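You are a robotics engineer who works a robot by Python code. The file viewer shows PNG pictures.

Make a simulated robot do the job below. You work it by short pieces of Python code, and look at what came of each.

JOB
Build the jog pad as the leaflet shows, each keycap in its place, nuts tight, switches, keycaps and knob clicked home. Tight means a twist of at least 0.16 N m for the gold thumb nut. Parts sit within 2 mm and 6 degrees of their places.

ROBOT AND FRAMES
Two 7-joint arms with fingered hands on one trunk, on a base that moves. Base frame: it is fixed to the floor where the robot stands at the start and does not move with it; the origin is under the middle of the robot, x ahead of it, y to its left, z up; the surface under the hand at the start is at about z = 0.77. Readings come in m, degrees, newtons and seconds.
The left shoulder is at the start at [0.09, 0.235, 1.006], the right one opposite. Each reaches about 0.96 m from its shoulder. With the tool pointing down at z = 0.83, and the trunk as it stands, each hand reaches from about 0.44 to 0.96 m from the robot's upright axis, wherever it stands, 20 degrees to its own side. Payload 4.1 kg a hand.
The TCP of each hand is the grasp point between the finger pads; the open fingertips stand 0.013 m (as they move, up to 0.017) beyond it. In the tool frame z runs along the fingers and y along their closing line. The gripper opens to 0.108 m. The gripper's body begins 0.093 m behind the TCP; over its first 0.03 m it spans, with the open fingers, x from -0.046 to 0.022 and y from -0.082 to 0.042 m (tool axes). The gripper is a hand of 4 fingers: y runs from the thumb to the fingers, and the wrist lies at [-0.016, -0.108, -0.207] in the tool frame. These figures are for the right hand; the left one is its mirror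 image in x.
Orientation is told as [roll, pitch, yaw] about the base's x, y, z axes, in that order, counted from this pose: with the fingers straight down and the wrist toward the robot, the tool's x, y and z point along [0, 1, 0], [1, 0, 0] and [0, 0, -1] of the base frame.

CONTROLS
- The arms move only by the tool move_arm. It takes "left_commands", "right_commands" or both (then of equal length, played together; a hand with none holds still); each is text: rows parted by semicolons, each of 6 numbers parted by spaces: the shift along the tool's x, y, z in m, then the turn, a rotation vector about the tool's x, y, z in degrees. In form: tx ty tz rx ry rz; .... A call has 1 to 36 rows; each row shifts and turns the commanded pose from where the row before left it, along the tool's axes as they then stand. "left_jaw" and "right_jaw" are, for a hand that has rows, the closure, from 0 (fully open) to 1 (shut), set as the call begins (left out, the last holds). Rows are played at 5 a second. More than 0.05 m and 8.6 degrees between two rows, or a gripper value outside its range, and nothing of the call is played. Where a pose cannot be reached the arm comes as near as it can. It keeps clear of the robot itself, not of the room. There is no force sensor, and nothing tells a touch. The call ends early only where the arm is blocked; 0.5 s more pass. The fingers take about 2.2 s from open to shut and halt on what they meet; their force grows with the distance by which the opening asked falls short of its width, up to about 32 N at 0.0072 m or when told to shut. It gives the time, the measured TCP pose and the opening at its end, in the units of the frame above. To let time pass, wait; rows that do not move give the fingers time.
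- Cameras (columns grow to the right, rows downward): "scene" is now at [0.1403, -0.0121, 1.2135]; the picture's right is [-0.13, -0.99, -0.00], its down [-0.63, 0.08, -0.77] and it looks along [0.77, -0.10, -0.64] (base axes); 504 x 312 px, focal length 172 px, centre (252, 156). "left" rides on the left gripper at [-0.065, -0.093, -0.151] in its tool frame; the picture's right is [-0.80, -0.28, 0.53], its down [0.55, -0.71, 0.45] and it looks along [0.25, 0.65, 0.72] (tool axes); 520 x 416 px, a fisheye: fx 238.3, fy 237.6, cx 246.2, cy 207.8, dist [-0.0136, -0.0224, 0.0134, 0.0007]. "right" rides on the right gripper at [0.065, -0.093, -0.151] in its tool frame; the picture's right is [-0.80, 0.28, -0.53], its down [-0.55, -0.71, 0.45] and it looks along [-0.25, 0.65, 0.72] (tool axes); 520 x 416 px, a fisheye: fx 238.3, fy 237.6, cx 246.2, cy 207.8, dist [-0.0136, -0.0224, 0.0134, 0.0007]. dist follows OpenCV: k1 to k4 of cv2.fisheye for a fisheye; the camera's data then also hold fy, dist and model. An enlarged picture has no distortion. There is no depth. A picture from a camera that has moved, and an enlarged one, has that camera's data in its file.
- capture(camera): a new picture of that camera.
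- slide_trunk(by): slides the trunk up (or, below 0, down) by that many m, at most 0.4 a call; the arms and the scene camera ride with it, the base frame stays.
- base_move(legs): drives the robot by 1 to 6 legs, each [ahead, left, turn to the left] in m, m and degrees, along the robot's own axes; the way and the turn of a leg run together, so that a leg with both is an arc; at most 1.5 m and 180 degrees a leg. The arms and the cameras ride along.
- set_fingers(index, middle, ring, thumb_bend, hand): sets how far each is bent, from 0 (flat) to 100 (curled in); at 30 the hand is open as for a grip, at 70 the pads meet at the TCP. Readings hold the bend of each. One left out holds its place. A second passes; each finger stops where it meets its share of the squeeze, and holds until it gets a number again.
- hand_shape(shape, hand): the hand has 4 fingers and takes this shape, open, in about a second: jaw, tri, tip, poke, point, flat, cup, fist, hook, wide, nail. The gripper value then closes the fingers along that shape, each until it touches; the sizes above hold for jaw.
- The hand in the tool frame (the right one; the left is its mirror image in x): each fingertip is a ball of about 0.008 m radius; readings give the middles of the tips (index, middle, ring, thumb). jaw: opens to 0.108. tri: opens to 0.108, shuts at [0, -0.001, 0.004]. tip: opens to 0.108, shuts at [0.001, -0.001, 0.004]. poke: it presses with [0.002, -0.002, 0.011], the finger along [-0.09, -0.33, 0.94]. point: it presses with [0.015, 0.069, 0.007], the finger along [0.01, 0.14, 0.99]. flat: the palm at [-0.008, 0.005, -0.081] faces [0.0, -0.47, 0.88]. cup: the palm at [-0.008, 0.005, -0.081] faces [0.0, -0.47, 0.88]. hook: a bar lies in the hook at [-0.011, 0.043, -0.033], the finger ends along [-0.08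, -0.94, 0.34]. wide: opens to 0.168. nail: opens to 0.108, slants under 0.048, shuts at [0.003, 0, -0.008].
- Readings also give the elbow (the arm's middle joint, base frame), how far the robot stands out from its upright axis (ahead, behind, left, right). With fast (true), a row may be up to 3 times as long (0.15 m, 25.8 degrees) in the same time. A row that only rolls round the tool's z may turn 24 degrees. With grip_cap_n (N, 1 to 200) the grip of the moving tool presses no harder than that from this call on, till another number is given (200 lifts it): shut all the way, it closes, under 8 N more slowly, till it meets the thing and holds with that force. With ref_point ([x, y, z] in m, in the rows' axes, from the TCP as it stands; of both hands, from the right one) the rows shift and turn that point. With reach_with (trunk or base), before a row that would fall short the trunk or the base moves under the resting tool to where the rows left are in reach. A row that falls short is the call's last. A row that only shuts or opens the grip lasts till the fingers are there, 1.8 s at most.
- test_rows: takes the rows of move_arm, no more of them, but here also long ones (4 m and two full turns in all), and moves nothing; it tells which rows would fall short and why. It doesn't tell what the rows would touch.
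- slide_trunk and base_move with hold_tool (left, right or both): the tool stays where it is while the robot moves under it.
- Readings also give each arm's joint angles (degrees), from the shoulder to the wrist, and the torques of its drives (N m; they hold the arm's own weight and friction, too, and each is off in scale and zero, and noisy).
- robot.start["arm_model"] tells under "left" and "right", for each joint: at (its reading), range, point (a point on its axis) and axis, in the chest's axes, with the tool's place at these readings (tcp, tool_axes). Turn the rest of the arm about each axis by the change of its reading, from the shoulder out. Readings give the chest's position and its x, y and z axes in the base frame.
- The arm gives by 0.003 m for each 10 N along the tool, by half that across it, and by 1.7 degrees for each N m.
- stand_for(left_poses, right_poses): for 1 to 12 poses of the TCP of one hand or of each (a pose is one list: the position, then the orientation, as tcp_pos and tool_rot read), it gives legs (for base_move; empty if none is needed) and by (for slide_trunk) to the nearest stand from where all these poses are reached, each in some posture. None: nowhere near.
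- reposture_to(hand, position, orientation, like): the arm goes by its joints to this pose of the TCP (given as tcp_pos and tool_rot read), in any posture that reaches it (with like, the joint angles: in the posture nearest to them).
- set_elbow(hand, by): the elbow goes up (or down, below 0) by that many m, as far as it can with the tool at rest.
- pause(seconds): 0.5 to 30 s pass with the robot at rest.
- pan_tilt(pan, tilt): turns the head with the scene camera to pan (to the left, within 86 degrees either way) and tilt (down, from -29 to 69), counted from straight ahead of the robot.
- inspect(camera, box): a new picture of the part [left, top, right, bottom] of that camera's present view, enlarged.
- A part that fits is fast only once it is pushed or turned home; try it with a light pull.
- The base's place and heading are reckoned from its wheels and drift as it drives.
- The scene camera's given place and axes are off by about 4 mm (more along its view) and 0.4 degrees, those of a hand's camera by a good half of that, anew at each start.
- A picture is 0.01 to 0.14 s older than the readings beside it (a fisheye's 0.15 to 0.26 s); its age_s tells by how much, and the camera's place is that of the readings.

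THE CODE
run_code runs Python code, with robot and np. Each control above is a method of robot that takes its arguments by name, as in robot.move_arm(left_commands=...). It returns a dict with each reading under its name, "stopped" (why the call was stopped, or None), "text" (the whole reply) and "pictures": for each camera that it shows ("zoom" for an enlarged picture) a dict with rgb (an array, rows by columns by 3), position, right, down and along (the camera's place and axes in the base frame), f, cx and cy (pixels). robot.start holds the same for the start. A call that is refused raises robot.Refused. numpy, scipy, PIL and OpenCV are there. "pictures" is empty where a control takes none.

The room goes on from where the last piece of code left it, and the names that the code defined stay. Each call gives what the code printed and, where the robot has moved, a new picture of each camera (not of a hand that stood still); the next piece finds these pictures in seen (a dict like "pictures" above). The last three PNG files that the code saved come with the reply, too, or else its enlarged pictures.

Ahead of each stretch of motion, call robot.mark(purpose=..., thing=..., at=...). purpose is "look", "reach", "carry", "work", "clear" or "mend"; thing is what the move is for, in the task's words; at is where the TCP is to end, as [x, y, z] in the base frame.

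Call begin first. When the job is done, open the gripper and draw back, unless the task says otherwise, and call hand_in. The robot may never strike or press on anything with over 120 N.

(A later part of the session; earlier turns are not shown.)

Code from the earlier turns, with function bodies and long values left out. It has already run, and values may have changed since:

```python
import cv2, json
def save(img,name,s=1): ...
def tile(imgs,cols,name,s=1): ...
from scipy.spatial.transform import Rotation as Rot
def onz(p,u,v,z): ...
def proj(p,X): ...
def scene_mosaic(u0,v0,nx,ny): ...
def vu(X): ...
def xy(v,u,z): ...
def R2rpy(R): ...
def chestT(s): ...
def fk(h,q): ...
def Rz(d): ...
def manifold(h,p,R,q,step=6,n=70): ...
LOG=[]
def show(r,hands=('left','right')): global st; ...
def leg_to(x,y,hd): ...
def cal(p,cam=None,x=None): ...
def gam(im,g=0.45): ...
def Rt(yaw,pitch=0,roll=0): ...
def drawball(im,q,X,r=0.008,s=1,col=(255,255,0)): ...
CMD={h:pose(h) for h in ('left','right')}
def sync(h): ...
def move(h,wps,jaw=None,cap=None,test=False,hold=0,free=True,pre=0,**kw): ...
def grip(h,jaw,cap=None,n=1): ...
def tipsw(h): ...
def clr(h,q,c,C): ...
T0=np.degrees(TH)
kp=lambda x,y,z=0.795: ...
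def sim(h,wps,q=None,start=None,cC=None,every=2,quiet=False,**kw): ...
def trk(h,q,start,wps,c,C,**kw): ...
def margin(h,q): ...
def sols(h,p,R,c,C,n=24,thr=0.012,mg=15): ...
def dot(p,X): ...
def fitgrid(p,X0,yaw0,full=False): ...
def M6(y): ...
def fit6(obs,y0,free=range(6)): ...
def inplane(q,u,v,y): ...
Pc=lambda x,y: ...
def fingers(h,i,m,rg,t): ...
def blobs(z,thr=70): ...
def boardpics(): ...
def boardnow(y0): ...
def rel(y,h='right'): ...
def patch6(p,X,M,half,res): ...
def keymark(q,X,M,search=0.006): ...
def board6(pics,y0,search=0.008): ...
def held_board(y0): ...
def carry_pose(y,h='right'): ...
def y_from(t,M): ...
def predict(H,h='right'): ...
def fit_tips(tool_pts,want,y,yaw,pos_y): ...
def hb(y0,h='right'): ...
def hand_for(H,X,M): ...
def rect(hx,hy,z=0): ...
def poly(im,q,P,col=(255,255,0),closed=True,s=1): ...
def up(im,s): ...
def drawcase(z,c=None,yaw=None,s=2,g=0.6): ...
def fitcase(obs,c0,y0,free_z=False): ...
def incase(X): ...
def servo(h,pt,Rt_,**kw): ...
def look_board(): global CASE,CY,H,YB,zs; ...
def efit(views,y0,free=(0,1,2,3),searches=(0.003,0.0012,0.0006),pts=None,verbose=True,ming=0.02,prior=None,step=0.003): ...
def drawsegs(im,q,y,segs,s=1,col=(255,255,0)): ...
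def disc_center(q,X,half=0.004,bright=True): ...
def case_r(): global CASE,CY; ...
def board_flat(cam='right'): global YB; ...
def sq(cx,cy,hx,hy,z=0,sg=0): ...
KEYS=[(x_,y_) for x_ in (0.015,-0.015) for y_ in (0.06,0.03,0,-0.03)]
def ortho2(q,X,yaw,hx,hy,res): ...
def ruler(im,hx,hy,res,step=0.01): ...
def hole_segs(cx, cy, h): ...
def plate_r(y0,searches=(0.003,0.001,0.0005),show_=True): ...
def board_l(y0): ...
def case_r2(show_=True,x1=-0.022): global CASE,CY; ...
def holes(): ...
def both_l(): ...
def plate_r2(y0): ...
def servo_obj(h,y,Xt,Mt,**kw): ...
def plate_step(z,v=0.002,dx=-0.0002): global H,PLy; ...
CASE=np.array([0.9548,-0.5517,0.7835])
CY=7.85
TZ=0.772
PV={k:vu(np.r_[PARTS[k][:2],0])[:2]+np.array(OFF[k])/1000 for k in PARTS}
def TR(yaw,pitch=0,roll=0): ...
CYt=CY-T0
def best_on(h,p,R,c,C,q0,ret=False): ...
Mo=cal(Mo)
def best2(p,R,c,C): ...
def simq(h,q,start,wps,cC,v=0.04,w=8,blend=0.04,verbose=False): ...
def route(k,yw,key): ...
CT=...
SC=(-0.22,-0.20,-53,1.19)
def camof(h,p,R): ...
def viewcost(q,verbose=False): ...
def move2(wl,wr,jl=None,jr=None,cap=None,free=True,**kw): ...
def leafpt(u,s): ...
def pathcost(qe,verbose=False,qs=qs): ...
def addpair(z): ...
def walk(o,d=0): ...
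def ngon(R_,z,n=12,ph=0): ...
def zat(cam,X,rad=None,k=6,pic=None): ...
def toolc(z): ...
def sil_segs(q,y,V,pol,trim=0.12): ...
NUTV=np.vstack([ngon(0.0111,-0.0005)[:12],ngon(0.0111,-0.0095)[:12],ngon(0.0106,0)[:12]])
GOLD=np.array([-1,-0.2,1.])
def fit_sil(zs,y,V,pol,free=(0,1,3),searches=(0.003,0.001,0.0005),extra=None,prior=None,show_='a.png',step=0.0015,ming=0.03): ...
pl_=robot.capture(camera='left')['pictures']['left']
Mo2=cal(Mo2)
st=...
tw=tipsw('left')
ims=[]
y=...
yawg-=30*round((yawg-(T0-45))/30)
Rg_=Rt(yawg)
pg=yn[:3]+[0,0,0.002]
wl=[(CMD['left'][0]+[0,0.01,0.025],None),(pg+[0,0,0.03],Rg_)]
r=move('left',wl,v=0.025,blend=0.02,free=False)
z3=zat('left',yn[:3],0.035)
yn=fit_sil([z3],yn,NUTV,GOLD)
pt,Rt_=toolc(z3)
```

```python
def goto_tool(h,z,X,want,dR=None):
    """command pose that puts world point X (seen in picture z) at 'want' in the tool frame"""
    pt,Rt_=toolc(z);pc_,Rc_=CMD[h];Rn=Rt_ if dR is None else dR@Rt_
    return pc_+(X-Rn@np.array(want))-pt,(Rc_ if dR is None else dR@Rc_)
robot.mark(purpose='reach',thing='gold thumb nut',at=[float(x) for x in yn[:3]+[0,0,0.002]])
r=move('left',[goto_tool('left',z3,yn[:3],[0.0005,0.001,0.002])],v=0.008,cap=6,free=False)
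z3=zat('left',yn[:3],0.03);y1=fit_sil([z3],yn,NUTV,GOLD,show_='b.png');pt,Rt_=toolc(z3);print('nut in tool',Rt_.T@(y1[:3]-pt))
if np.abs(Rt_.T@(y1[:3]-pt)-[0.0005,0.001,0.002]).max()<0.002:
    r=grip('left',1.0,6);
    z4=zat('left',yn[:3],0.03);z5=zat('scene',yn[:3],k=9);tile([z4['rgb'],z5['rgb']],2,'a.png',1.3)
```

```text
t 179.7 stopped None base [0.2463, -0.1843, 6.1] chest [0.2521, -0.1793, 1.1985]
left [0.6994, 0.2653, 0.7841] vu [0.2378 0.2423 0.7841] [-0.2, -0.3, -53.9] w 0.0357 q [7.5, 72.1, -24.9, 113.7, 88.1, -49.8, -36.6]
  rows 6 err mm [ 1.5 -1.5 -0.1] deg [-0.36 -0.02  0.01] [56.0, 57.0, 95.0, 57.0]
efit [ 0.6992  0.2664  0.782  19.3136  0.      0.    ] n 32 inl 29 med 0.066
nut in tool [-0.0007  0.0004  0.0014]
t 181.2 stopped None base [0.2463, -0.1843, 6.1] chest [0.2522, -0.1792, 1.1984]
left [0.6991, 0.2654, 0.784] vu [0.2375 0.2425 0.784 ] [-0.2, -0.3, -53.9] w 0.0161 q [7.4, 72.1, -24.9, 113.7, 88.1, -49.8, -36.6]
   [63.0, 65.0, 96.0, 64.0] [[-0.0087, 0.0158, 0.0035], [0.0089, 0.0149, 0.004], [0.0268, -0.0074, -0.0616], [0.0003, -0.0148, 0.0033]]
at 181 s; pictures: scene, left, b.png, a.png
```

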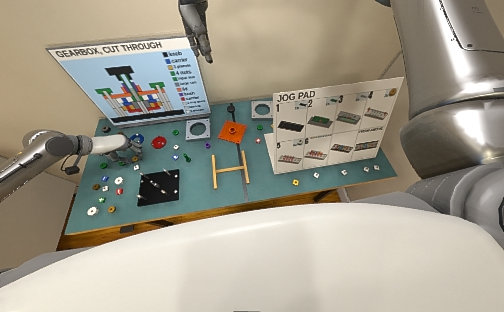

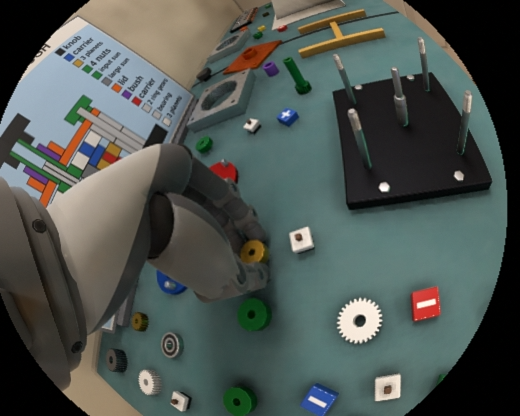

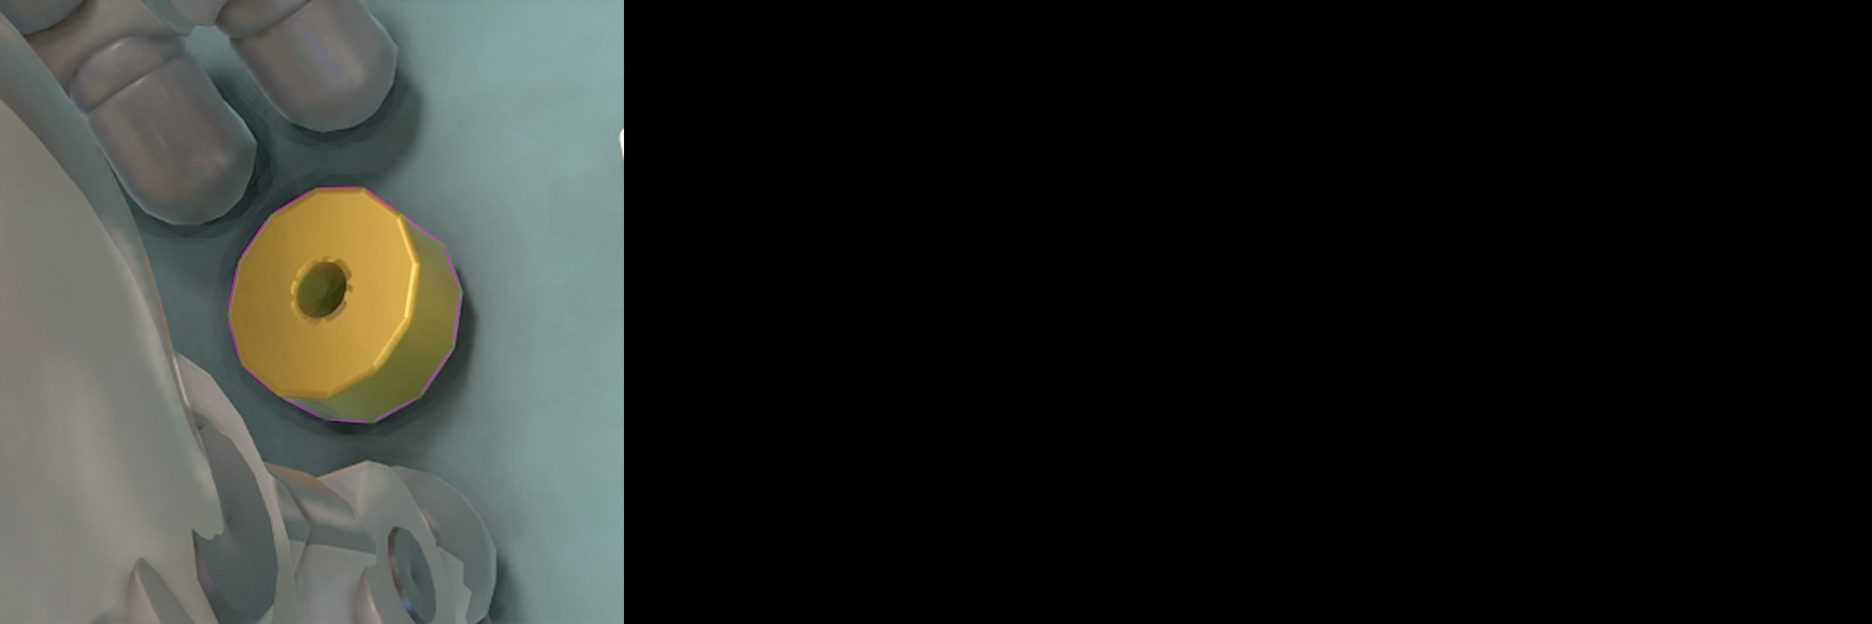

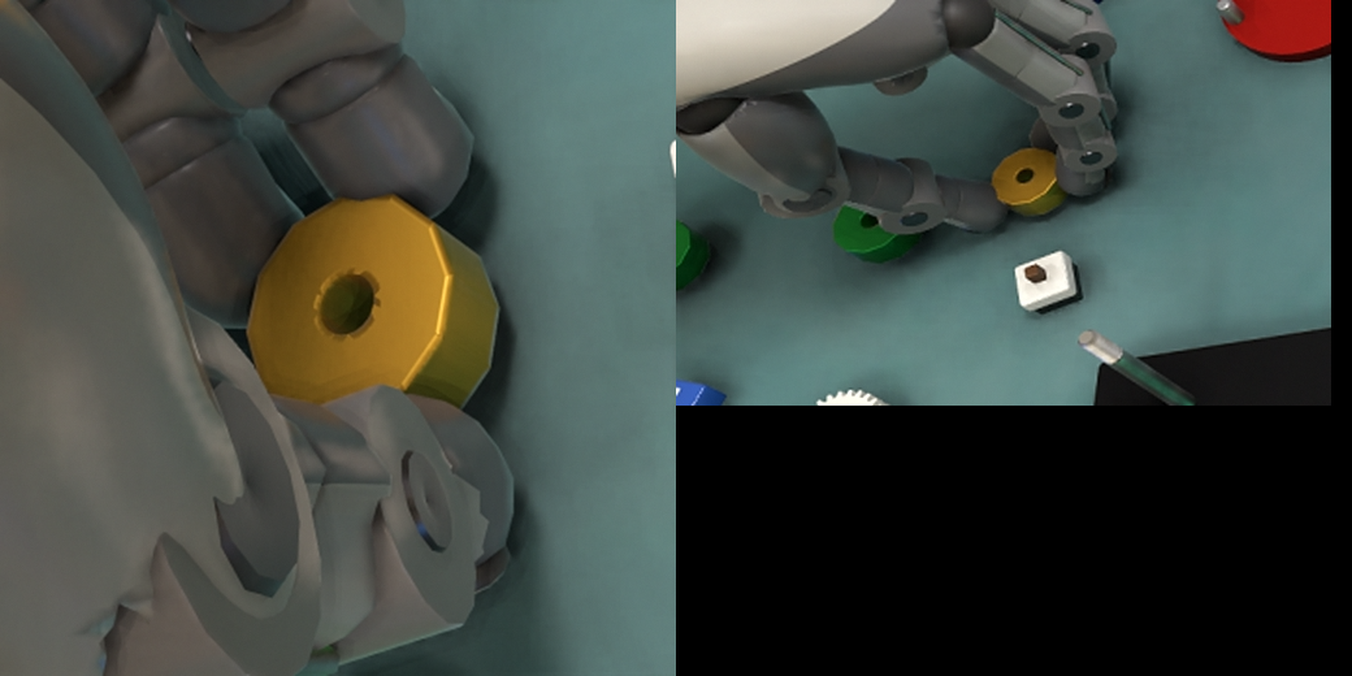

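```python
def nut_extra(q,y):
    # top face's near edges (bright chamfer against the darker side)
    c=(q['position']-y[:3])@M6(y);P=ngon(0.0111,-0.0005);S=[]
    for a,b in zip(P[:-1],P[1:]):
        m=(a+b)/2;n=np.r_[m[:2],0]/np.linalg.norm(m[:2])
        if n@(c-m)/np.linalg.norm(c-m)>0.25: S.append((b+(a-b)*.12,a+(b-a)*.12,-1))
    return S
def held_nut(y0,free=range(6),cams=('left',),show_='a.png'):
    z=zat('left',y0[:3]-[0,0,0.004],0.022);y=fit_sil([z],y0,NUTV,GOLD,free=free,extra=nut_extra,searches=(0.002,0.001,0.0005,0.0004),prior=[.003,.003,.001,10,5,5],show_=show_)
    pt,Rt_=toolc(z);Hh=(Rt_.T@(y[:3]-pt),Rt_.T@M6(y));print('nut in tool',Hh[0],'tilt',y[4:],'axis',M6(y)[:,2]);return y,Hh,z
yn,Hn,z=held_nut(y1,show_=None)
robot.mark(purpose='carry',thing='gold thumb nut',at=[float(x) for x in kp(0,0.103,0.80)])
r=move('left',[(CMD['left'][0]+[0,0,0.02],None)],v=0.007,free=False);print(r['left_fingertips'])
yn,Hn,z=held_nut(predict(Hn,'left'))
def basepose(): x,y,h=st['robot x, y, heading'];return np.array([x,y,0]),h
def after_base(bv,bu,hd,t=1.0):
    """chest pose and rigid map after driving to the stand (fraction t of the arc)"""
    b0,h0=basepose();g=xy(bv,bu,0);L=leg_to(g[0],g[1],T0+hd);th=np.radians(L[2]*t)
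    d=Rz(h0+L[2]*t/2)@np.array([L[0],L[1],0])*t*np.sinc(th/2/np.pi);dR=Rz(L[2]*t);f=lambda X:b0+d+dR@(X-b0)
    c,C=chestT(st);return (f(c)+np.array([0.0025,0.0007,-0.0036]),dR@C),f,dR
def check_base(bv,bu,hd,ql=None):
    ql=np.array(st['left_joint angles']) if ql is None else ql;qr=np.array(st['right_joint angles']);o=[]
    for h,q in (('left',ql),('right',qr)): o.append(min((min(clr(h,q,*after_base(bv,bu,hd,t)[0])),round(t,2)) for t in np.linspace(0,1,13)))
    print('base arc clearance',o);return min(o)[0][0]
def carry_rel(r_=0.58,dirn=40,z=0.87,yaw=-38):
    b0,h0=basepose();return b0+Rz(h0+dirn)@[r_,0,0]+[0,0,z],Rt(h0+yaw)
G=carry_rel();qg,(pe,Re)=sim('left',[(CMD['left'][0]+[0,0,0.045],None),G],quiet=True)
check_base(*SC[:3],qg);cC,f_,dR=after_base(*SC[:3]);print(vu(f_(pe)))
K=kp(0,0.103,0.80);qe,_=simq('left',qg,(f_(pe),dR@Re),[(K+[0,0,0.05],TR(CYt-75)),(K,None)],cC,verbose=True)
qe2,_=simq('left',qe,(K,TR(CYt-75)),[(kp(0,-0.103,0.80),TR(CYt-90))],cC)
```

```text
efit [ 0.7007  0.265   0.7809 21.1463  0.3835  1.145 ] n 35 inl 31 med 0.038
nut in tool [-0.0003  0.0026  0.0024] tilt [0.3835 1.145 ] axis [ 0.0134 -0.0162  0.9998]
t 182.5 stopped None base [0.2463, -0.1843, 6.1] chest [0.2521, -0.1792, 1.1985]
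left [0.6992, 0.2665, 0.8033] vu [0.2378 0.2435 0.8033] [-0.1, -0.3, -53.9] w 0.0156 q [7.5, 74.0, -23.5, 115.6, 89.2, -50.4, -35.1]
  rows 5 err mm [ 1.3 -0.3 -0.9] deg [-0.3  -0.1   0.01] [64.0, 65.0, 100.0, 65.0]
[[-0.0087, 0.0158, 0.0035], [0.0089, 0.0149, 0.004], [0.0264, -0.0066, -0.0688], [0.0001, -0.0165, 0.0029]]
efit [ 0.699   0.2623  0.8002 20.7954 -1.5907  2.8749] n 33 inl 30 med 0.045
nut in tool [-0.0005  0.0033  0.0028] tilt [-1.5907  2.8749] axis [-0.0081 -0.0567  0.9984]
rows 6 worst (0.12, 'chart', 2, 0) end [ -9  82 -13 137  61 -45  12] 
base arc clearance [((0.039, 'chart'), np.float64(0.58)), ((0.064, 'leaf'), np.float64(0.83))]
[ 0.3451 -0.3305  0.87  ]
    0 [ 0.35  -0.343  0.868] [ -5  79 -16 136  59 -48  14] ((0.056, 'leaf'), (0.097, 'leaf'), (0.037, 'leaf'))
    2 [ 0.371 -0.401  0.861] [  8  70 -23 130  53 -57  21] ((0.03, 'leaf'), (0.089, 'back'), (0.032, 'leaf'))
    4 [ 0.395 -0.465  0.853] [ 18  61 -29 121  47 -63  27] ((0.038, 'leaf'), (0.079, 'back'), (0.048, 'leaf'))
    6 [ 0.405 -0.493  0.81 ] [ 20  55 -32 114  41 -62  27] ((0.054, 'leaf'), (0.075, 'back'), (0.037, 'back'))
  n 8 worst (0.027, 'leaf', 2, 1) margin 8 maxstep 7 end [ 20  54 -33 113  40 -61  27] 
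  n 8 worst (0.017, 'leaf', 0, 7) margin 33 maxstep 7 end [ 48  35 -44  75  55 -55   2]
at 183 s; pictures: scene, left, a.png
```

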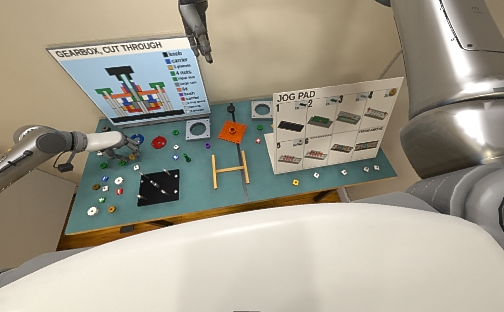

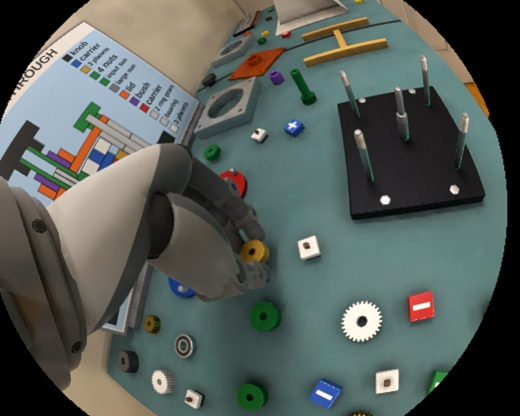

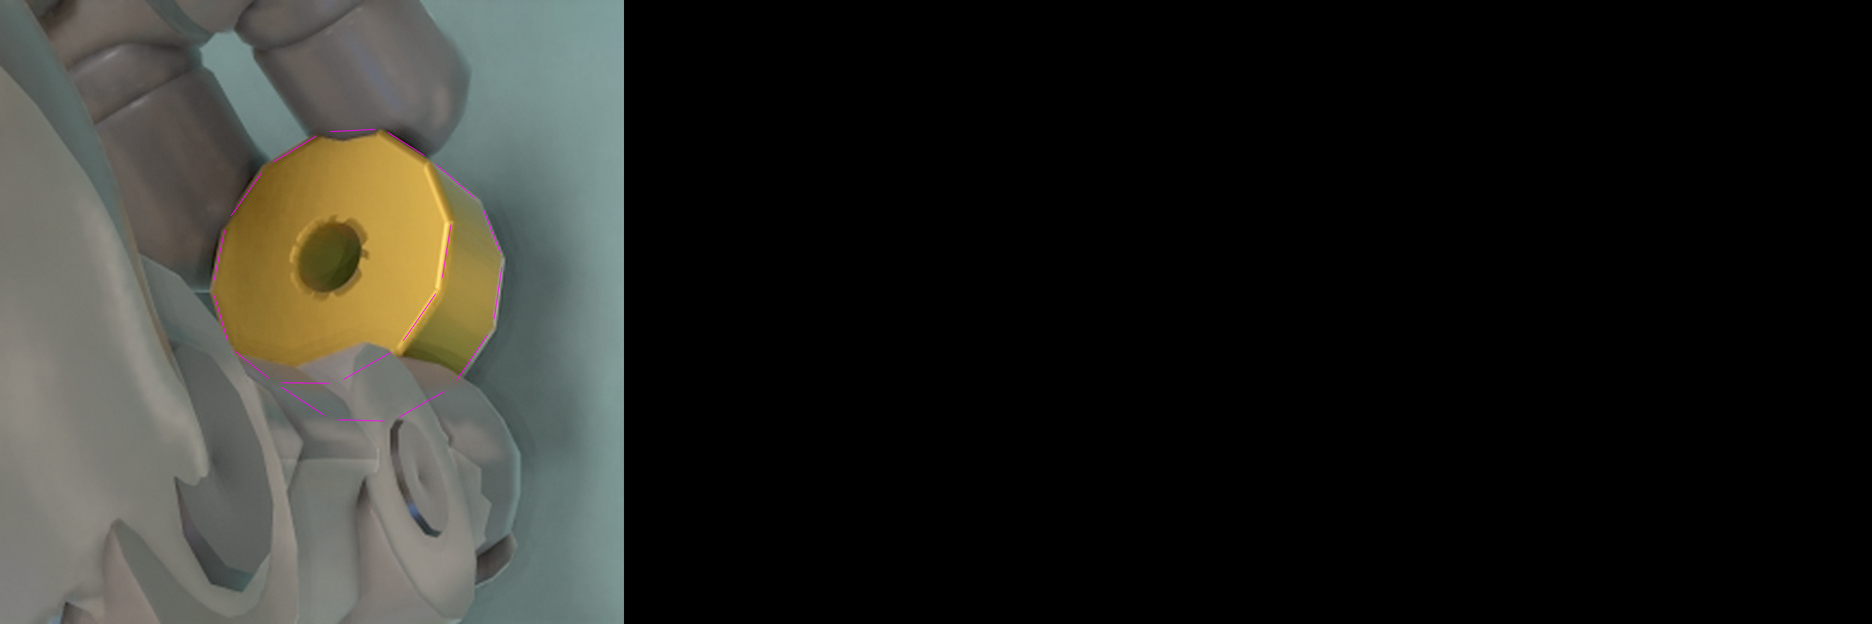

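```python
def raise_elbow(q,dz,h='left'):
    p,R,P,A=fk(h,q);F=manifold(h,p,R,q,3,25);zz=np.array([fk(h,f)[2][3][2] for f in F]);i0=int(np.argmin([np.abs(f-q).max() for f in F]))
    best=min(range(len(F)),key=lambda i:abs(zz[i]-P[3][2]-dz)+1e-4*abs(i-i0));return F[best]
for SC_,G_,dz in [((-0.24,-0.21,-53),(0.62,38,0.86,-48),0.08),((-0.24,-0.21,-53),(0.62,38,0.86,-48),0.12),((-0.24,-0.21,-53),(0.615,35,0.86,-45),0.12),((-0.25,-0.23,-53),(0.63,38,0.86,-45),0.12)]:
    print(SC_,G_,dz);G=carry_rel(*G_);qg,(pe,Re)=sim('left',[(CMD['left'][0]+[0,0,0.045],None),G],quiet=True)
    qg=raise_elbow(qg,dz);print('  raised',np.round(qg).astype(int))
    check_base(*SC_,qg);cC,f_,dR=after_base(*SC_);print('  ',vu(f_(pe)))
    K=kp(0,0.103,0.80);qe,_=simq('left',qg,(f_(pe),dR@Re),[(K+[0,0,0.05],TR(CYt-75)),(K,None)],cC)
    for p_,yw in CT[1:]: simq('left',qe,(K,TR(CYt-75)),[(p_,TR(yw))],cC)
save(ims[0],'a.png',0.1)
```

```text
(-0.24, -0.21, -53) (0.62, 38, 0.86, -48) 0.08
rows 4 worst (0.12, 'chart', 2, 0) end [  4  80 -20 127  77 -47  -9] 
  raised [ 20  91 -44 128  78 -32  -4]
base arc clearance [((0.017, 'chart'), np.float64(0.5)), ((0.063, 'leaf'), np.float64(0.75))]
   [ 0.3589 -0.3705  0.86  ]
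  n 7 worst (0.037, 'back', 2, 5) margin 17 maxstep 10 end [ 26  64 -45 111  43 -50  34] 
  n 5 worst (0.024, 'back', 2, 4) margin 31 maxstep 7 end [ 23  58 -42 113  27 -63  56] 
  n 6 worst (0.021, 'back', 1, 5) margin 33 maxstep 12 end [ 37  69 -54 104  80 -41 -13] 
  n 6 worst (0.03, 'back', 1, 5) margin 34 maxstep 7 end [ 46  51 -54  87  64 -47   7] 
  n 8 worst (0.023, 'leaf', 0, 7) margin 34 maxstep 7 end [ 53  41 -56  75  64 -47   4] 
  n 8 worst (-0.003, 'leaf', 0, 7) margin 34 maxstep 6 end [ 47  35 -50  79  30 -62  50] 
  n 8 worst (0.012, 'back', 1, 7) margin 34 maxstep 11 end [ 56  41 -56  68  82 -49 -22] 
(-0.24, -0.21, -53) (0.62, 38, 0.86, -48) 0.12
rows 4 worst (0.12, 'chart', 2, 0) end [  4  80 -20 127  77 -47  -9] 
  raised [ 39  96 -69 129  76 -24  -1]
base arc clearance [((0.017, 'chart'), np.float64(0.5)), ((0.063, 'leaf'), np.float64(0.75))]
   [ 0.3589 -0.3705  0.86  ]
  n 7 worst (0.037, 'back', 2, 5) margin 16 maxstep 12 end [ 36  71 -62 111  40 -41  45] 
  n 5 worst (0.024, 'back', 2, 4) margin 31 maxstep 7 end [ 31  66 -57 113  27 -57  67] 
  n 6 worst (0.021, 'back', 1, 5) margin 33 maxstep 15 end [ 51  74 -76 105  84 -29 -11] 
  n 6 worst (0.028, 'back', 1, 5) margin 34 maxstep 8 end [ 55  56 -71  88  68 -36  13] 
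  n 8 worst (0.037, 'back', 2, 0) margin 34 maxstep 7 end [ 60  46 -71  75  70 -38  10] 
  n 8 worst (0.016, 'leaf', 0, 7) margin 34 maxstep 6 end [ 52  40 -62  80  35 -57  59] 
  n 8 worst (0.012, 'back', 1, 7) margin 34 maxstep 13 end [ 63  44 -71  68  92 -41 -21] 
(-0.24, -0.21, -53) (0.615, 35, 0.86, -45) 0.12
rows 5 worst (0.117, 'chart', 2, 4) end [  8  75 -23 128  69 -51   0] 
  raised [ 36  91 -65 129  64 -28  13]
base arc clearance [((0.021, 'chart'), np.float64(0.42)), ((0.063, 'leaf'), np.float64(0.75))]
   [ 0.3449 -0.4     0.86  ]
  n 7 worst (0.034, 'leaf', 2, 0) margin 16 maxstep 8 end [ 34  70 -60 111  41 -42  44] 
  n 5 worst (0.024, 'back', 2, 4) margin 31 maxstep 7 end [ 30  65 -55 113  27 -57  66] 
  n 6 worst (0.021, 'back', 1, 5) margin 33 maxstep 14 end [ 49  73 -73 105  84 -30 -11] 
  n 6 worst (0.028, 'back', 1, 5) margin 34 maxstep 8 end [ 54  56 -69  88  67 -38  12] 
  n 8 worst (0.037, 'back', 2, 0) margin 34 maxstep 7 end [ 59  45 -69  75  69 -39   9] 
  n 8 worst (0.013, 'leaf', 0, 7) margin 34 maxstep 6 end [ 52  40 -61  80  34 -58  57] 
  n 8 worst (0.012, 'back', 1, 7) margin 34 maxstep 13 end [ 62  44 -69  68  91 -42 -21] 
(-0.25, -0.23, -53) (0.63, 38, 0.86, -45) 0.12
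rows 5 worst (0.119, 'chart', 2, 0) end [  4  79 -19 126  75 -48  -6] 
  raised [ 39  95 -69 128  73 -24   4]
base arc clearance [((0.007, 'chart'), np.float64(0.5)), ((0.064, 'leaf'), np.float64(0.75))]
   [ 0.3585 -0.3931  0.86  ]
  n 7 worst (0.037, 'back', 2, 5) margin 17 maxstep 10 end [ 34  74 -62 112  41 -38  44] 
  n 5 worst (0.024, 'back', 2, 4) margin 30 maxstep 7 end [ 29  69 -56 114  28 -54  67] 
  n 6 worst (0.02, 'back', 1, 5) margin 32 maxstep 16 end [ 51  76 -76 105  88 -28 -15] 
  n 6 worst (0.028, 'back', 1, 5) margin 34 maxstep 8 end [ 54  59 -72  90  69 -35  12] 
  n 8 worst (0.037, 'back', 2, 0) margin 34 maxstep 6 end [ 59  49 -72  78  71 -37  10] 
  n 8 worst (0.012, 'leaf', 0, 7) margin 33 maxstep 6 end [ 51  43 -62  83  35 -57  58] 
  n 8 worst (0.012, 'back', 1, 7) margin 34 maxstep 13 end [ 62  47 -71  70  93 -40 -22]
at 183 s; pictures: a.png
```

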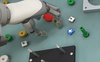

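```python
SC=(-0.235,-0.21,-53);GREL=(0.615,36,0.86,-46)
def legs_to(stands):
    x0,y0,h0=st['robot x, y, heading'];L=[]
    for bv,bu,hd in stands:
        g=xy(bv,bu,0);h1=T0+hd;d=Rz(-(h0+h1)/2)@np.array([g[0]-x0,g[1]-y0,0]);k=1/np.sinc(np.radians(h1-h0)/2/np.pi);L.append([float(d[0]*k),float(d[1]*k),float(h1-h0)]);x0,y0,h0=g[0],g[1],h1
    return L
def check_legs(L,ql=None):
    b0,h0=basepose();c,C=chestT(st);c=c+np.array([0.0025,0.0007,-0.0036]);cr=Rz(-h0)@(c-b0);Cr=Rz(-h0)@C
    Q={'left':np.array(st['left_joint angles']) if ql is None else ql,'right':np.array(st['right_joint angles'])};o={h:(9,) for h in Q}
    for i,l in enumerate(L):
        for t in np.linspace(0,1,11):
            b=b0+Rz(h0+l[2]*t/2)@np.array([l[0],l[1],0])*t*np.sinc(np.radians(l[2]*t)/2/np.pi);hh=h0+l[2]*t
            for h in Q: o[h]=min(o[h],(*min(clr(h,Q[h],b+Rz(hh)@cr,Rz(hh)@Cr)),i,round(float(t),1)))
        b0,h0=b,hh
    print('base clearance',o);return min(v[0] for v in o.values())
def drive(stands,need=0.018):
    L=legs_to(stands)
    if check_legs(L)<need: raise RuntimeError('too near')
    r=show(robot.base_move(legs=L),('left',));sync('left');sync('right');return r
r=move('left',[(CMD['left'][0]+[0,0,0.045],None),carry_rel(*GREL)],v=0.03,blend=0.03)
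r=show(robot.set_elbow(hand='left',by=0.13),('left',));sync('left')
drive([(-0.285,-0.185,-28),SC])
yn,Hn,z=held_nut(predict(Hn,'left'))
```

```text
t 184.0 stopped None base [0.2463, -0.1843, 6.1] chest [0.252, -0.1793, 1.1985]
left [0.7041, 0.2275, 0.8596] vu [0.2387 0.2042 0.8596] [-0.2, -0.5, -40.0] w 0.0148 q [6.1, 76.1, -21.4, 127.8, 71.6, -49.1, -3.2]
  rows 5 err mm [ 1.5 -0.5 -0.4] deg [-0.47 -0.25 -0.1 ] [64.0, 65.0, 100.0, 65.0]
t 185.3 stopped None base [0.2463, -0.1843, 6.1] chest [0.2526, -0.1795, 1.1984]
left [0.705, 0.2277, 0.8593] vu [0.2396 0.2043 0.8593] [-0.1, -0.3, -40.1] w 0.016 q [37.9, 92.7, -67.9, 128.8, 67.1, -24.9, 9.0]
base clearance {'left': (0.046, 'leaf', 1, 1.0), 'right': (0.063, 'leaf', 1, 0.1)}
t 189.0 stopped None base [0.2773, -0.2338, -47.2] chest [0.2828, -0.2322, 1.199]
left [0.8795, -0.3474, 0.8584] vu [ 0.3545 -0.3855  0.8584] [-0.2, -0.4, -93.2] w 0.0168 q [37.8, 92.7, -67.7, 128.8, 67.3, -24.9, 8.9]
efit [  0.8791  -0.352    0.8539 -16.424   -2.3479  -0.6166] n 33 inl 29 med 0.047
nut in tool [0.0001 0.0037 0.0038] tilt [-2.3479 -0.6166] axis [-0.0363  0.0219  0.9991]
at 189 s; pictures: scene, right, left, a.png
```

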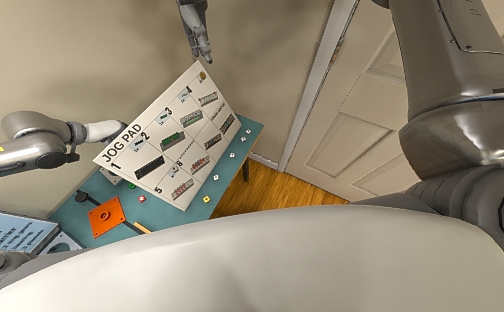

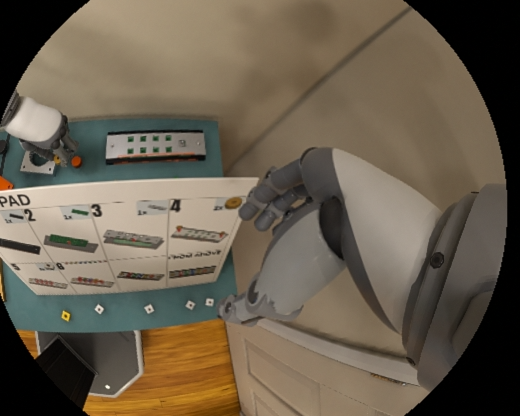

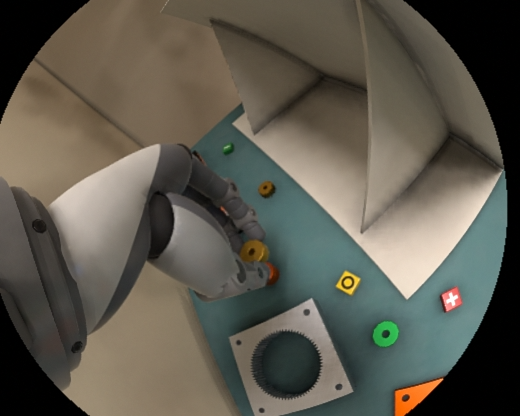

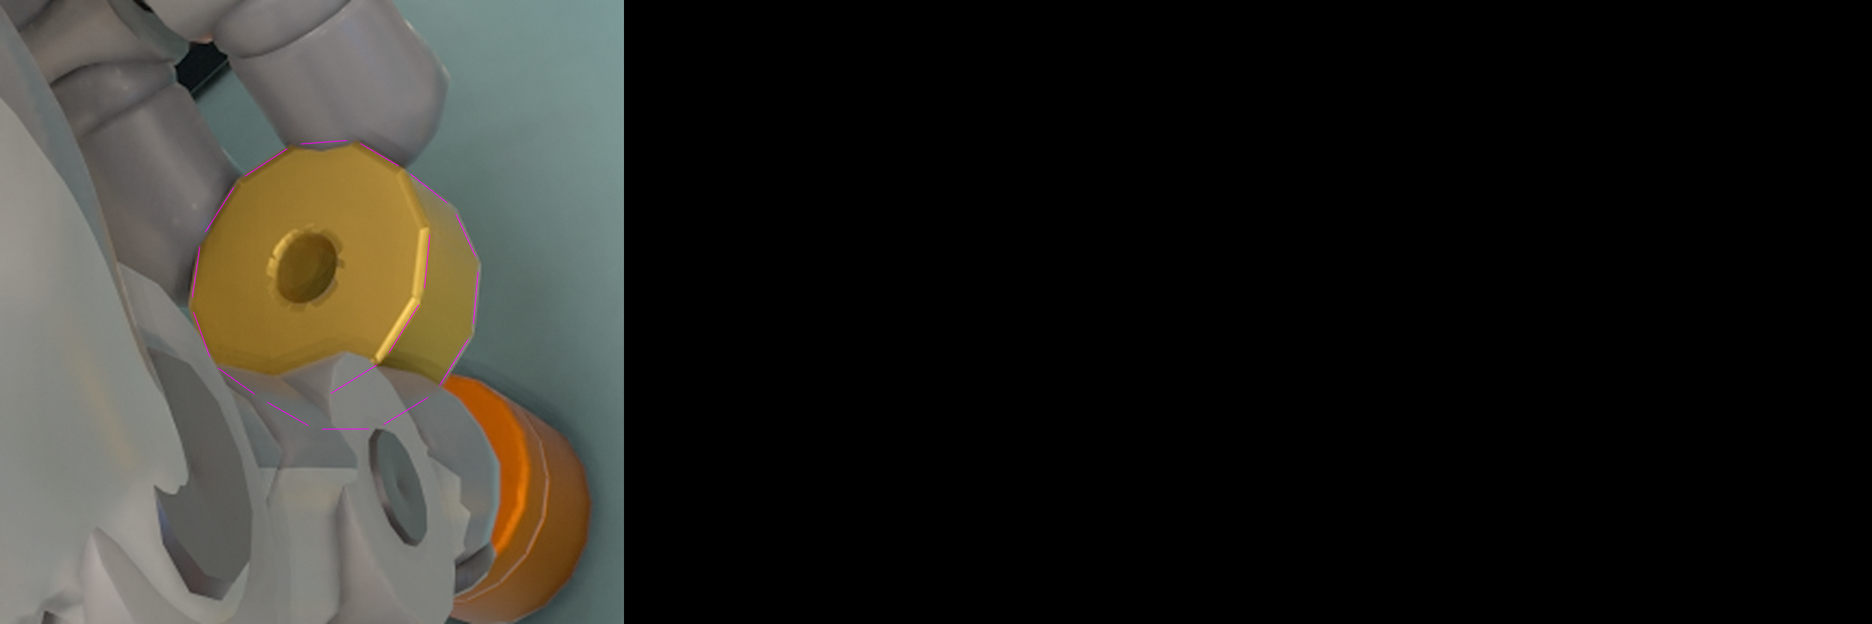

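```python
OR=np.array([0.1,-0.5,-1.])
def plate_segs(q,y,filled=(),holes_=True):
    c=(q['position']-y[:3])@M6(y);S=[];h=0.0071
    for k,(x_,y_) in enumerate(KEYS):
        if k in filled or not holes_: continue
        if c[0]<x_-h: S+=[((x_-h,y_+h*.7,0),(x_-h,y_-h*.7,0),-1)]
        if c[0]>x_+h: S+=[((x_+h,y_-h*.7,0),(x_+h,y_+h*.7,0),-1)]
        if c[1]<y_-h+0.02: S+=[((x_-h*.7,y_-h,0),(x_+h*.7,y_-h,0),-1)]
        if c[1]>y_+h-0.02: S+=[((x_+h*.7,y_+h,0),(x_-h*.7,y_+h,0),-1)]
    S+=[((.029,.115,0),(.029,-.115,0),-1),((-.025,-.088,0),(-.025,.088,0),OR),((-.0278,.088,0),(-.0278,-.088,0),OR)]
    S+=[((-.0276,.09,0),(-.0252,.09,0),-OR),((-.0252,-.09,0),(-.0276,-.09,0),-OR)]*2
    zl=0 if c[1]<0.118 else -0.003;zr=0 if c[1]>-0.118 else -0.003
    S+=[((-.027,.118,zl),(.027,.118,zl),-1),((.027,-.118,zr),(-.027,-.118,zr),-1)]
    return S
FILLED=[]
def plate_v(y0,searches=(0.006,0.002,0.0008),show_='a.png',free=(0,1,2,3)):
    zs=[zat('right',y0[:3]+M6(y0)@[0,s_,0],0.08) for s_ in (0.055,-0.055)];V=[(cal(z),plate_segs(cal(z),y0,FILLED)) for z in zs]
    y=efit(V,y0,free=(0,1,3),searches=searches[:1],verbose=False);y=efit(V,y,free=free,searches=searches[1:])
    if show_:
        ims=[]
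        for q,S in V: im=up(q['rgb'],2);drawsegs(im,q,y,S,2,(255,0,255));ims.append(im)
        tile(ims,2,show_,0.9)
    return y
PW=np.r_[CASE+[0,0,0.003],CY,0,0]
PW=plate_v(PW);print(vu(PW[:3]))
```

```text
efit [ 0.955  -0.5526  0.7882  7.8836  0.      0.    ] n 372 inl 362 med 0.092
[ 0.4087 -0.5974  0.7882]
at 189 s; pictures: a.png
```

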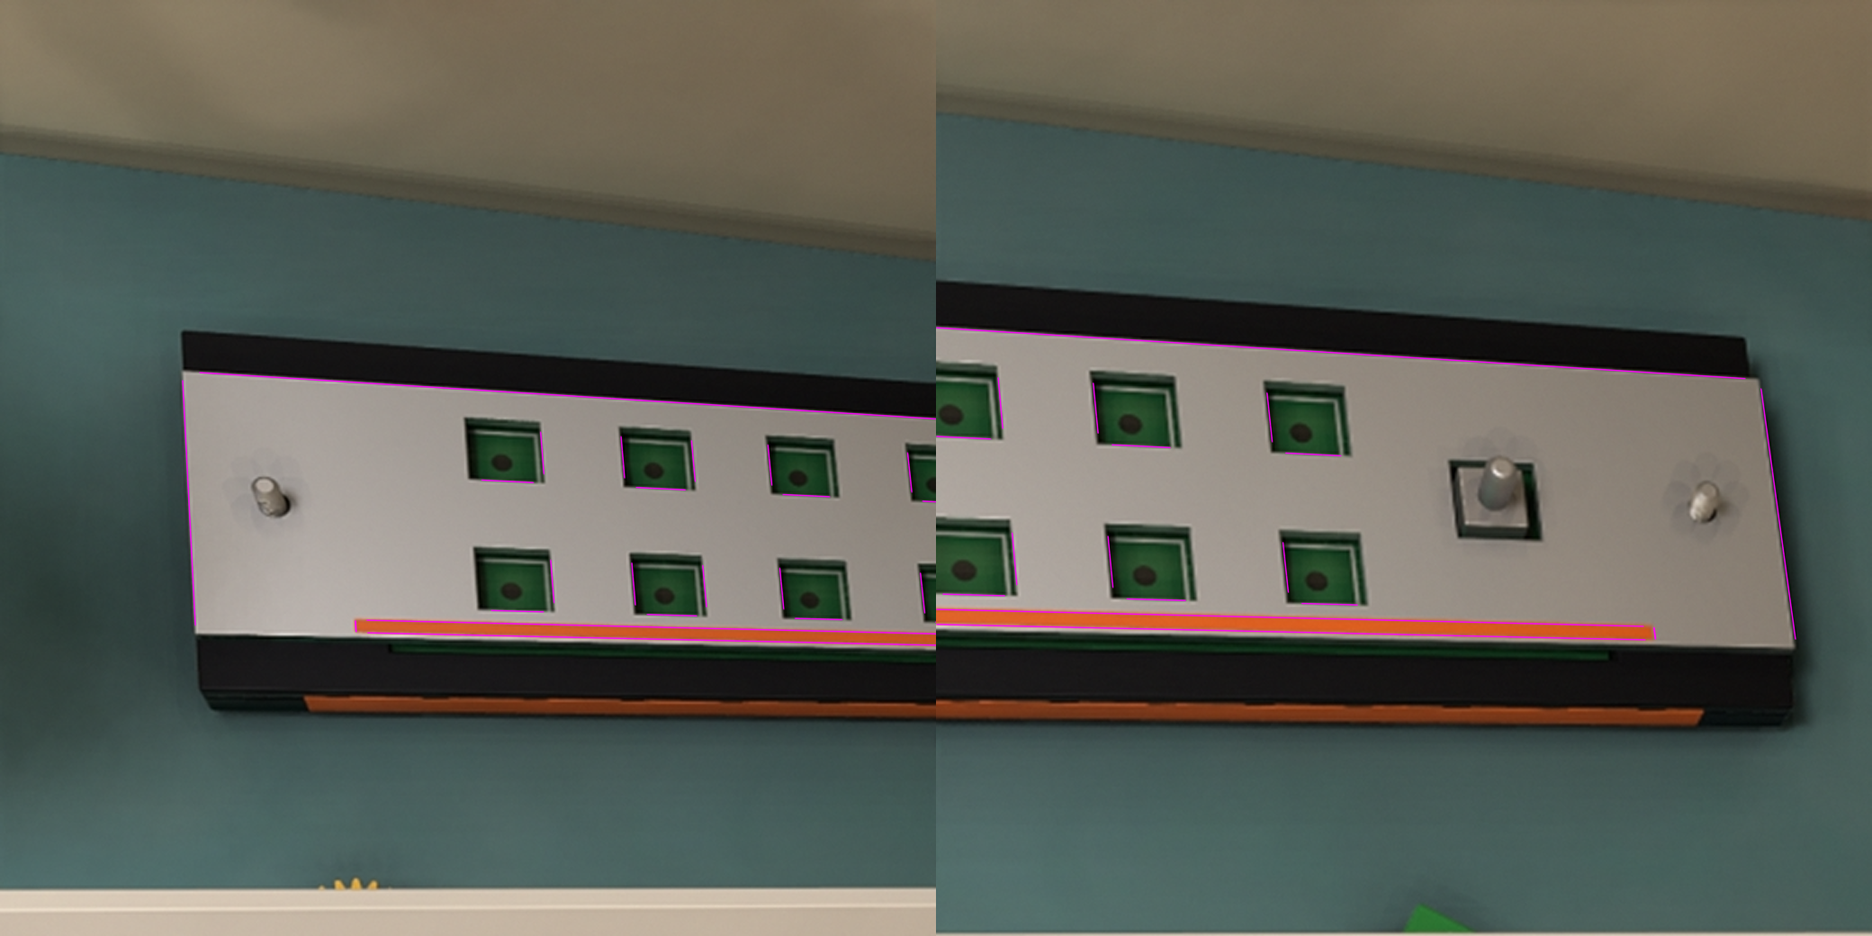

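```python
def pw(x,y,z=0,P=None): P=PW if P is None else P;return P[:3]+M6(P)@[x,y,z]
def level(Hh,yaw):
    """tool orientation with this yaw that makes the held thing's axis vertical"""
    R=Rt(yaw);a=R@Hh[1][:,2];ax=np.cross(a,[0,0,1.]);return Rot.from_rotvec(ax/np.linalg.norm(ax)*np.arcsin(np.linalg.norm(ax))).as_matrix()@R
PW[2]=0.7872;STUD=pw(0,0.1033,0.008)
Rn=level(Hn,CY-60);pn=STUD+[0,0,0.010+0.02]-Rn@Hn[0]
wl=[(pn+[0,0,0.025],Rn),(pn,None)];sim('left',wl+[(pn-[0,0,0.028],None)],v=0.025,blend=0.02)
r=move('left',wl,v=0.025,blend=0.02,free=False)
yn,Hn,z=held_nut(predict(Hn,'left'),show_=None)
z2=zat('left',pw(-0.01,0.085),0.05);z3=zat('right',STUD+[0,0,0.01],0.05)
q=cal(z2);im=up(z2['rgb'],2);drawsegs(im,q,PW,plate_segs(q,PW),2,(255,0,255))
tile([up(z['rgb'],2),im,up(z3['rgb'],2)],3,'a.png',0.62)
```

```text
0 [ 0.358 -0.392  0.858] [ 37  91 -67 128  63 -26  15] ((0.05, 'leaf'), (0.076, 'back'), (0.043, 'leaf')) 
2 [ 0.372 -0.423  0.857] [ 35  86 -62 126  51 -33  35] ((0.043, 'leaf'), (0.079, 'back'), (0.039, 'leaf')) 
4 [ 0.388 -0.458  0.855] [ 35  79 -59 123  43 -44  50] ((0.041, 'leaf'), (0.084, 'back'), (0.038, 'leaf')) 
6 [ 0.402 -0.488  0.849] [ 36  72 -57 119  38 -54  63] ((0.039, 'leaf'), (0.085, 'leaf'), (0.028, 'back')) 
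8 [ 0.403 -0.491  0.808] [ 34  69 -58 114  33 -52  63] ((0.055, 'leaf'), (0.082, 'leaf'), (0.027, 'back')) 
9 [ 0.403 -0.491  0.801] [ 33  68 -58 114  32 -51  63] ((0.057, 'chart'), (0.083, 'leaf'), (0.027, 'back')) 
rows 10 worst (0.027, 'back', 2, 7) end [ 33  68 -58 114  32 -51  63] 
t 191.3 stopped None base [0.2773, -0.2338, -47.2] chest [0.2829, -0.2327, 1.199]
left [0.9373, -0.448, 0.8297] vu [ 0.4018 -0.4915  0.8297] [-2.5, 0.9, -52.2] w 0.0138 q [33.6, 70.1, -56.3, 116.3, 35.4, -52.7, 61.9]
  rows 9 err mm [-1.3 -0.7  0.6] deg [-0.07  0.04 -0.03] [64.0, 64.0, 100.0, 65.0]
efit [ 0.9405 -0.4509  0.8252 24.3283 -0.0555  4.0857] n 34 inl 27 med 0.083
nut in tool [-0.0003  0.004   0.0045] tilt [-0.0555  4.0857] axis [ 0.0285 -0.0653  0.9975]
at 191 s; pictures: scene, left, a.png
```

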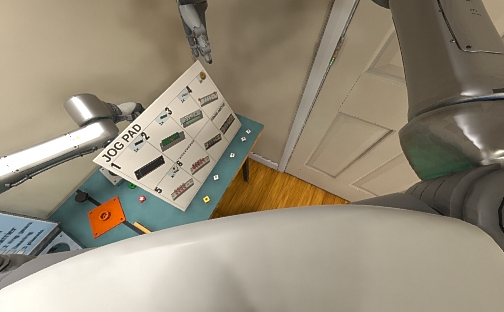

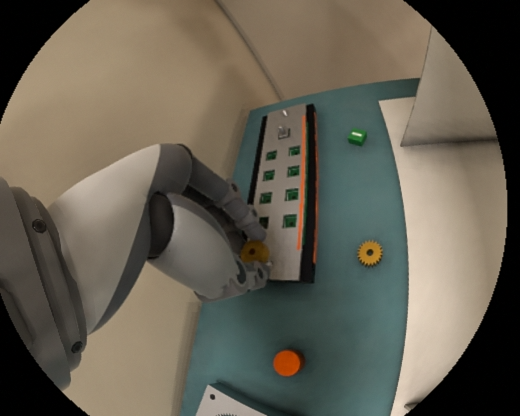

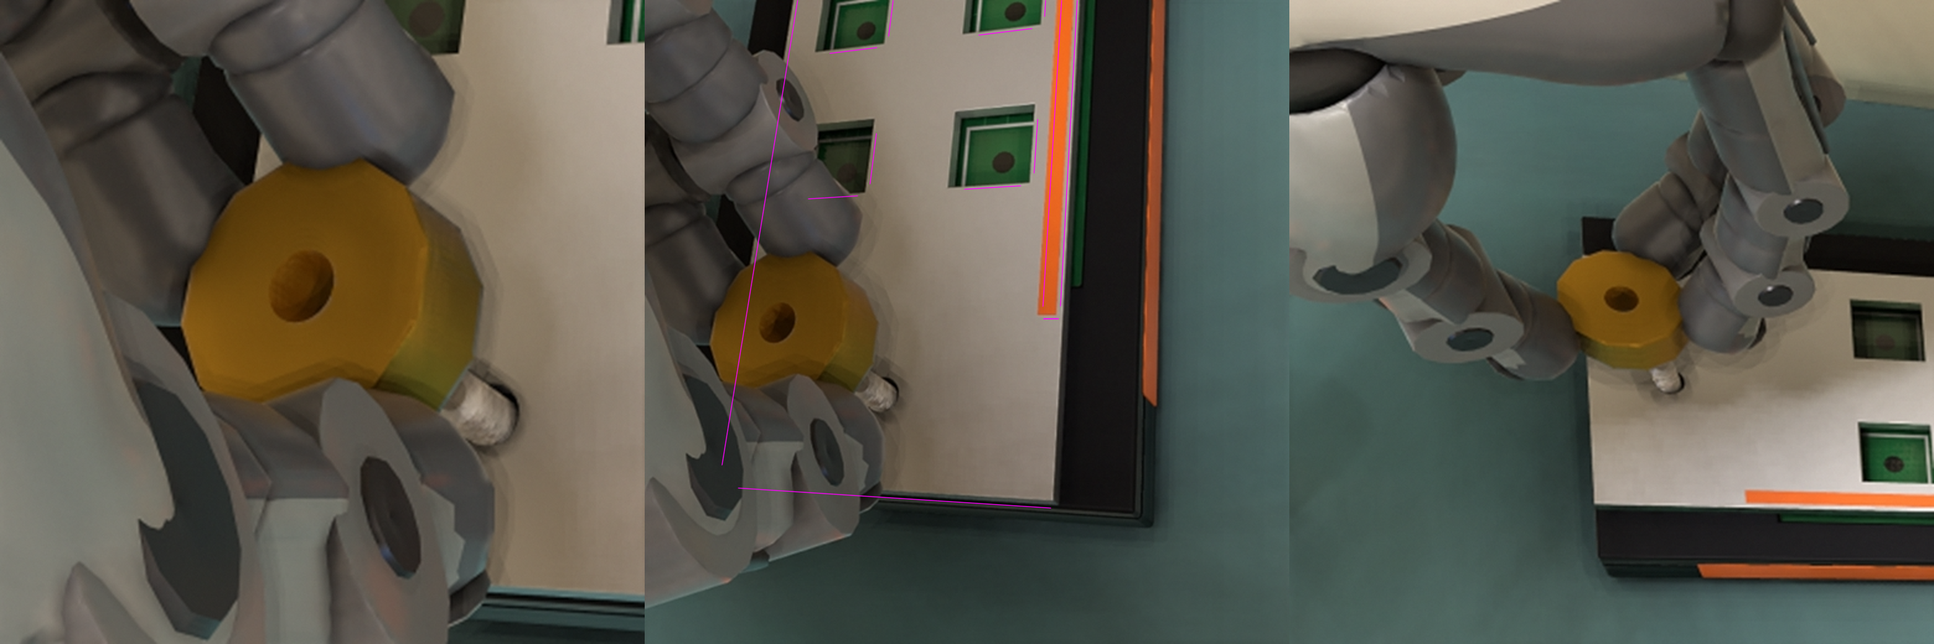

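```python
HMASK=np.array([(0,120),(160,135),(200,140),(270,212),(277,290),(200,305),(100,345),(0,416)],np.float32)
def fish(q):
    f=dict(q);B_=np.array([q['right'],q['down'],q['along']]);return f
def unmasked(S,y,full,step=0.006):
    """drop the stretches of segments that the own hand hides; full: calibrated whole picture"""
    out=[];M=M6(y)
    for sg in S:
        A_,B_=np.array(sg[0],float),np.array(sg[1],float);m=max(1,int(np.linalg.norm(B_-A_)/step/2));P=np.linspace(A_,B_,m+1);uv=proj(full,y[:3]+P@M.T)
        ins=[cv2.pointPolygonTest(HMASK,(float(u),float(v)),False)>=0 for u,v in uv]
        out+=[(P[i],P[i+1],*sg[2:]) for i in range(m) if not(ins[i] or ins[i+1])]
    return out
def plate_l(y0,yc,searches=(0.004,0.0015,0.0006),show_=None,free=(0,1,2,3)):
    pic=robot.capture(camera='left')['pictures']['left'];full=cal(pic,'left')
    cs=[np.clip(yc,-0.08,0.08)];cs+=[c for c in (cs[0]-0.085,cs[0]+0.085) if abs(c)<0.13]
    zs=[zat('left',pw(-0.008,c,0,y0),0.05,pic=pic) for c in cs];V=[(cal(z),unmasked(plate_segs(full,y0,FILLED),y0,full)) for z in zs]
    y=efit(V,y0,free=(0,1,3),searches=searches[:1],verbose=False);y=efit(V,y,free=free,searches=searches[1:])
    if show_:
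        ims=[]
        for q,S in V: im=up(q['rgb'],2);drawsegs(im,q,y,S,2,(255,0,255));ims.append(im)
        tile(ims,3,show_,0.6)
    return y
def inframe(z,y):
    """picture with its calibrated camera expressed in the frame y"""
    q=cal(z);M=M6(y);q['position']=M.T@(q['position']-y[:3])
    for k in('right','down','along'): q[k]=M.T@q[k]
    q['raw']=1;return q
def to_frame(yo,y): M=M6(y);return y_from(M.T@(yo[:3]-y[:3]),M.T@M6(yo))
def from_frame(yo,y): M=M6(y);return y_from(y[:3]+M@yo[:3],M@M6(yo))
def fit_sil2(Q,y,V,pol,free=range(6),searches=(0.002,0.001,0.0005,0.0004),extra=None,prior=None,show_='a.png',step=0.0015,ming=0.03):
    y=np.array(y,float)
    for sr in searches:
        Vw=[(q,sil_segs(q,y,V,pol)+(extra(q,y) if extra else [])) for q in Q];y=efit(Vw,y,free=free,searches=(sr,),verbose=sr==searches[-1],step=step,prior=prior,ming=ming)
    ims=[]
    for q,S in Vw: im=up(gam(q['rgb'],0.7),2);drawsegs(im,q,y,S,2,(255,0,255));ims.append(im)
    if show_: tile(ims,2,show_,0.75)
    return y
def nut_extra(q,y):
    c=(q['position']-y[:3])@M6(y);P=ngon(0.0111,-0.0005);S=[]
    for a,b in zip(P[:-1],P[1:]):
        m=(a+b)/2;n=np.r_[m[:2],0]/np.linalg.norm(m[:2])
        if n@(c-m)/np.linalg.norm(c-m)>0.25: S.append((b+(a-b)*.12,a+(b-a)*.12,(-1,-0.3,0.3)))
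    P=ngon(0.0029,0,16);S+=[(b,a,(1,1,0)) for a,b in zip(P[:-1],P[1:])]
    return S
PWL=PW.copy();PWR=PW.copy()
def nut_both(yw,yc,show_='a.png',free=range(6)):
    """yw: guess of the nut in the world as the left camera sees it"""
    global PWL,PWR
    PWL=plate_l(PWL,yc);PWR=plate_v(PWR,(0.003,0.0015,0.0008),None);y0=to_frame(yw,PWL)
    zl=zat('left',yw[:3]-[0,0,0.004],0.022);zr=zat('right',from_frame(y0,PWR)[:3],k=14)
    y=fit_sil2([inframe(zl,PWL),inframe(zr,PWR)],y0,NUTV,GOLD,free=free,extra=nut_extra,prior=[.003,.003,.003,10,8,8],show_=show_)
    b=y[:3]-0.01*M6(y)[:,2];yw=from_frame(y,PWL);pt,Rt_=toolc(zl);Hh=(Rt_.T@(yw[:3]-pt),Rt_.T@M6(yw))
    print('nut bottom rel stud (mm)',np.round((b-[0,np.sign(yc)*0.103+0.0003,0])*1000,2),'axis',np.round(np.degrees(M6(y)[:2,2]),1),'phase %.1f'%y[3],'in tool',Hh[0]);return y,Hh,zl
ynp,Hn,zl=nut_both(yn,0.103)
plate_l(PWL,0.103,show_='b.png')
```

```text
efit [ 0.9551 -0.5524  0.7884  7.8754  0.      0.    ] n 205 inl 199 med 0.04
efit [ 0.9545 -0.5535  0.7882  7.8399  0.      0.    ] n 361 inl 343 med 0.097
efit [-0.0033  0.1047  0.0417  8.6182  2.1233  0.6451] n 96 inl 70 med 0.127
nut bottom rel stud (mm) [-3.66  1.47 31.66] axis [ 2.2 -0.3] phase 8.6 in tool [-0.0018  0.0007 -0.0002]
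efit [ 0.9551 -0.5525  0.7883  7.9437  0.      0.    ] n 206 inl 206 med 0.03
at 191 s; pictures: a.png, b.png
```

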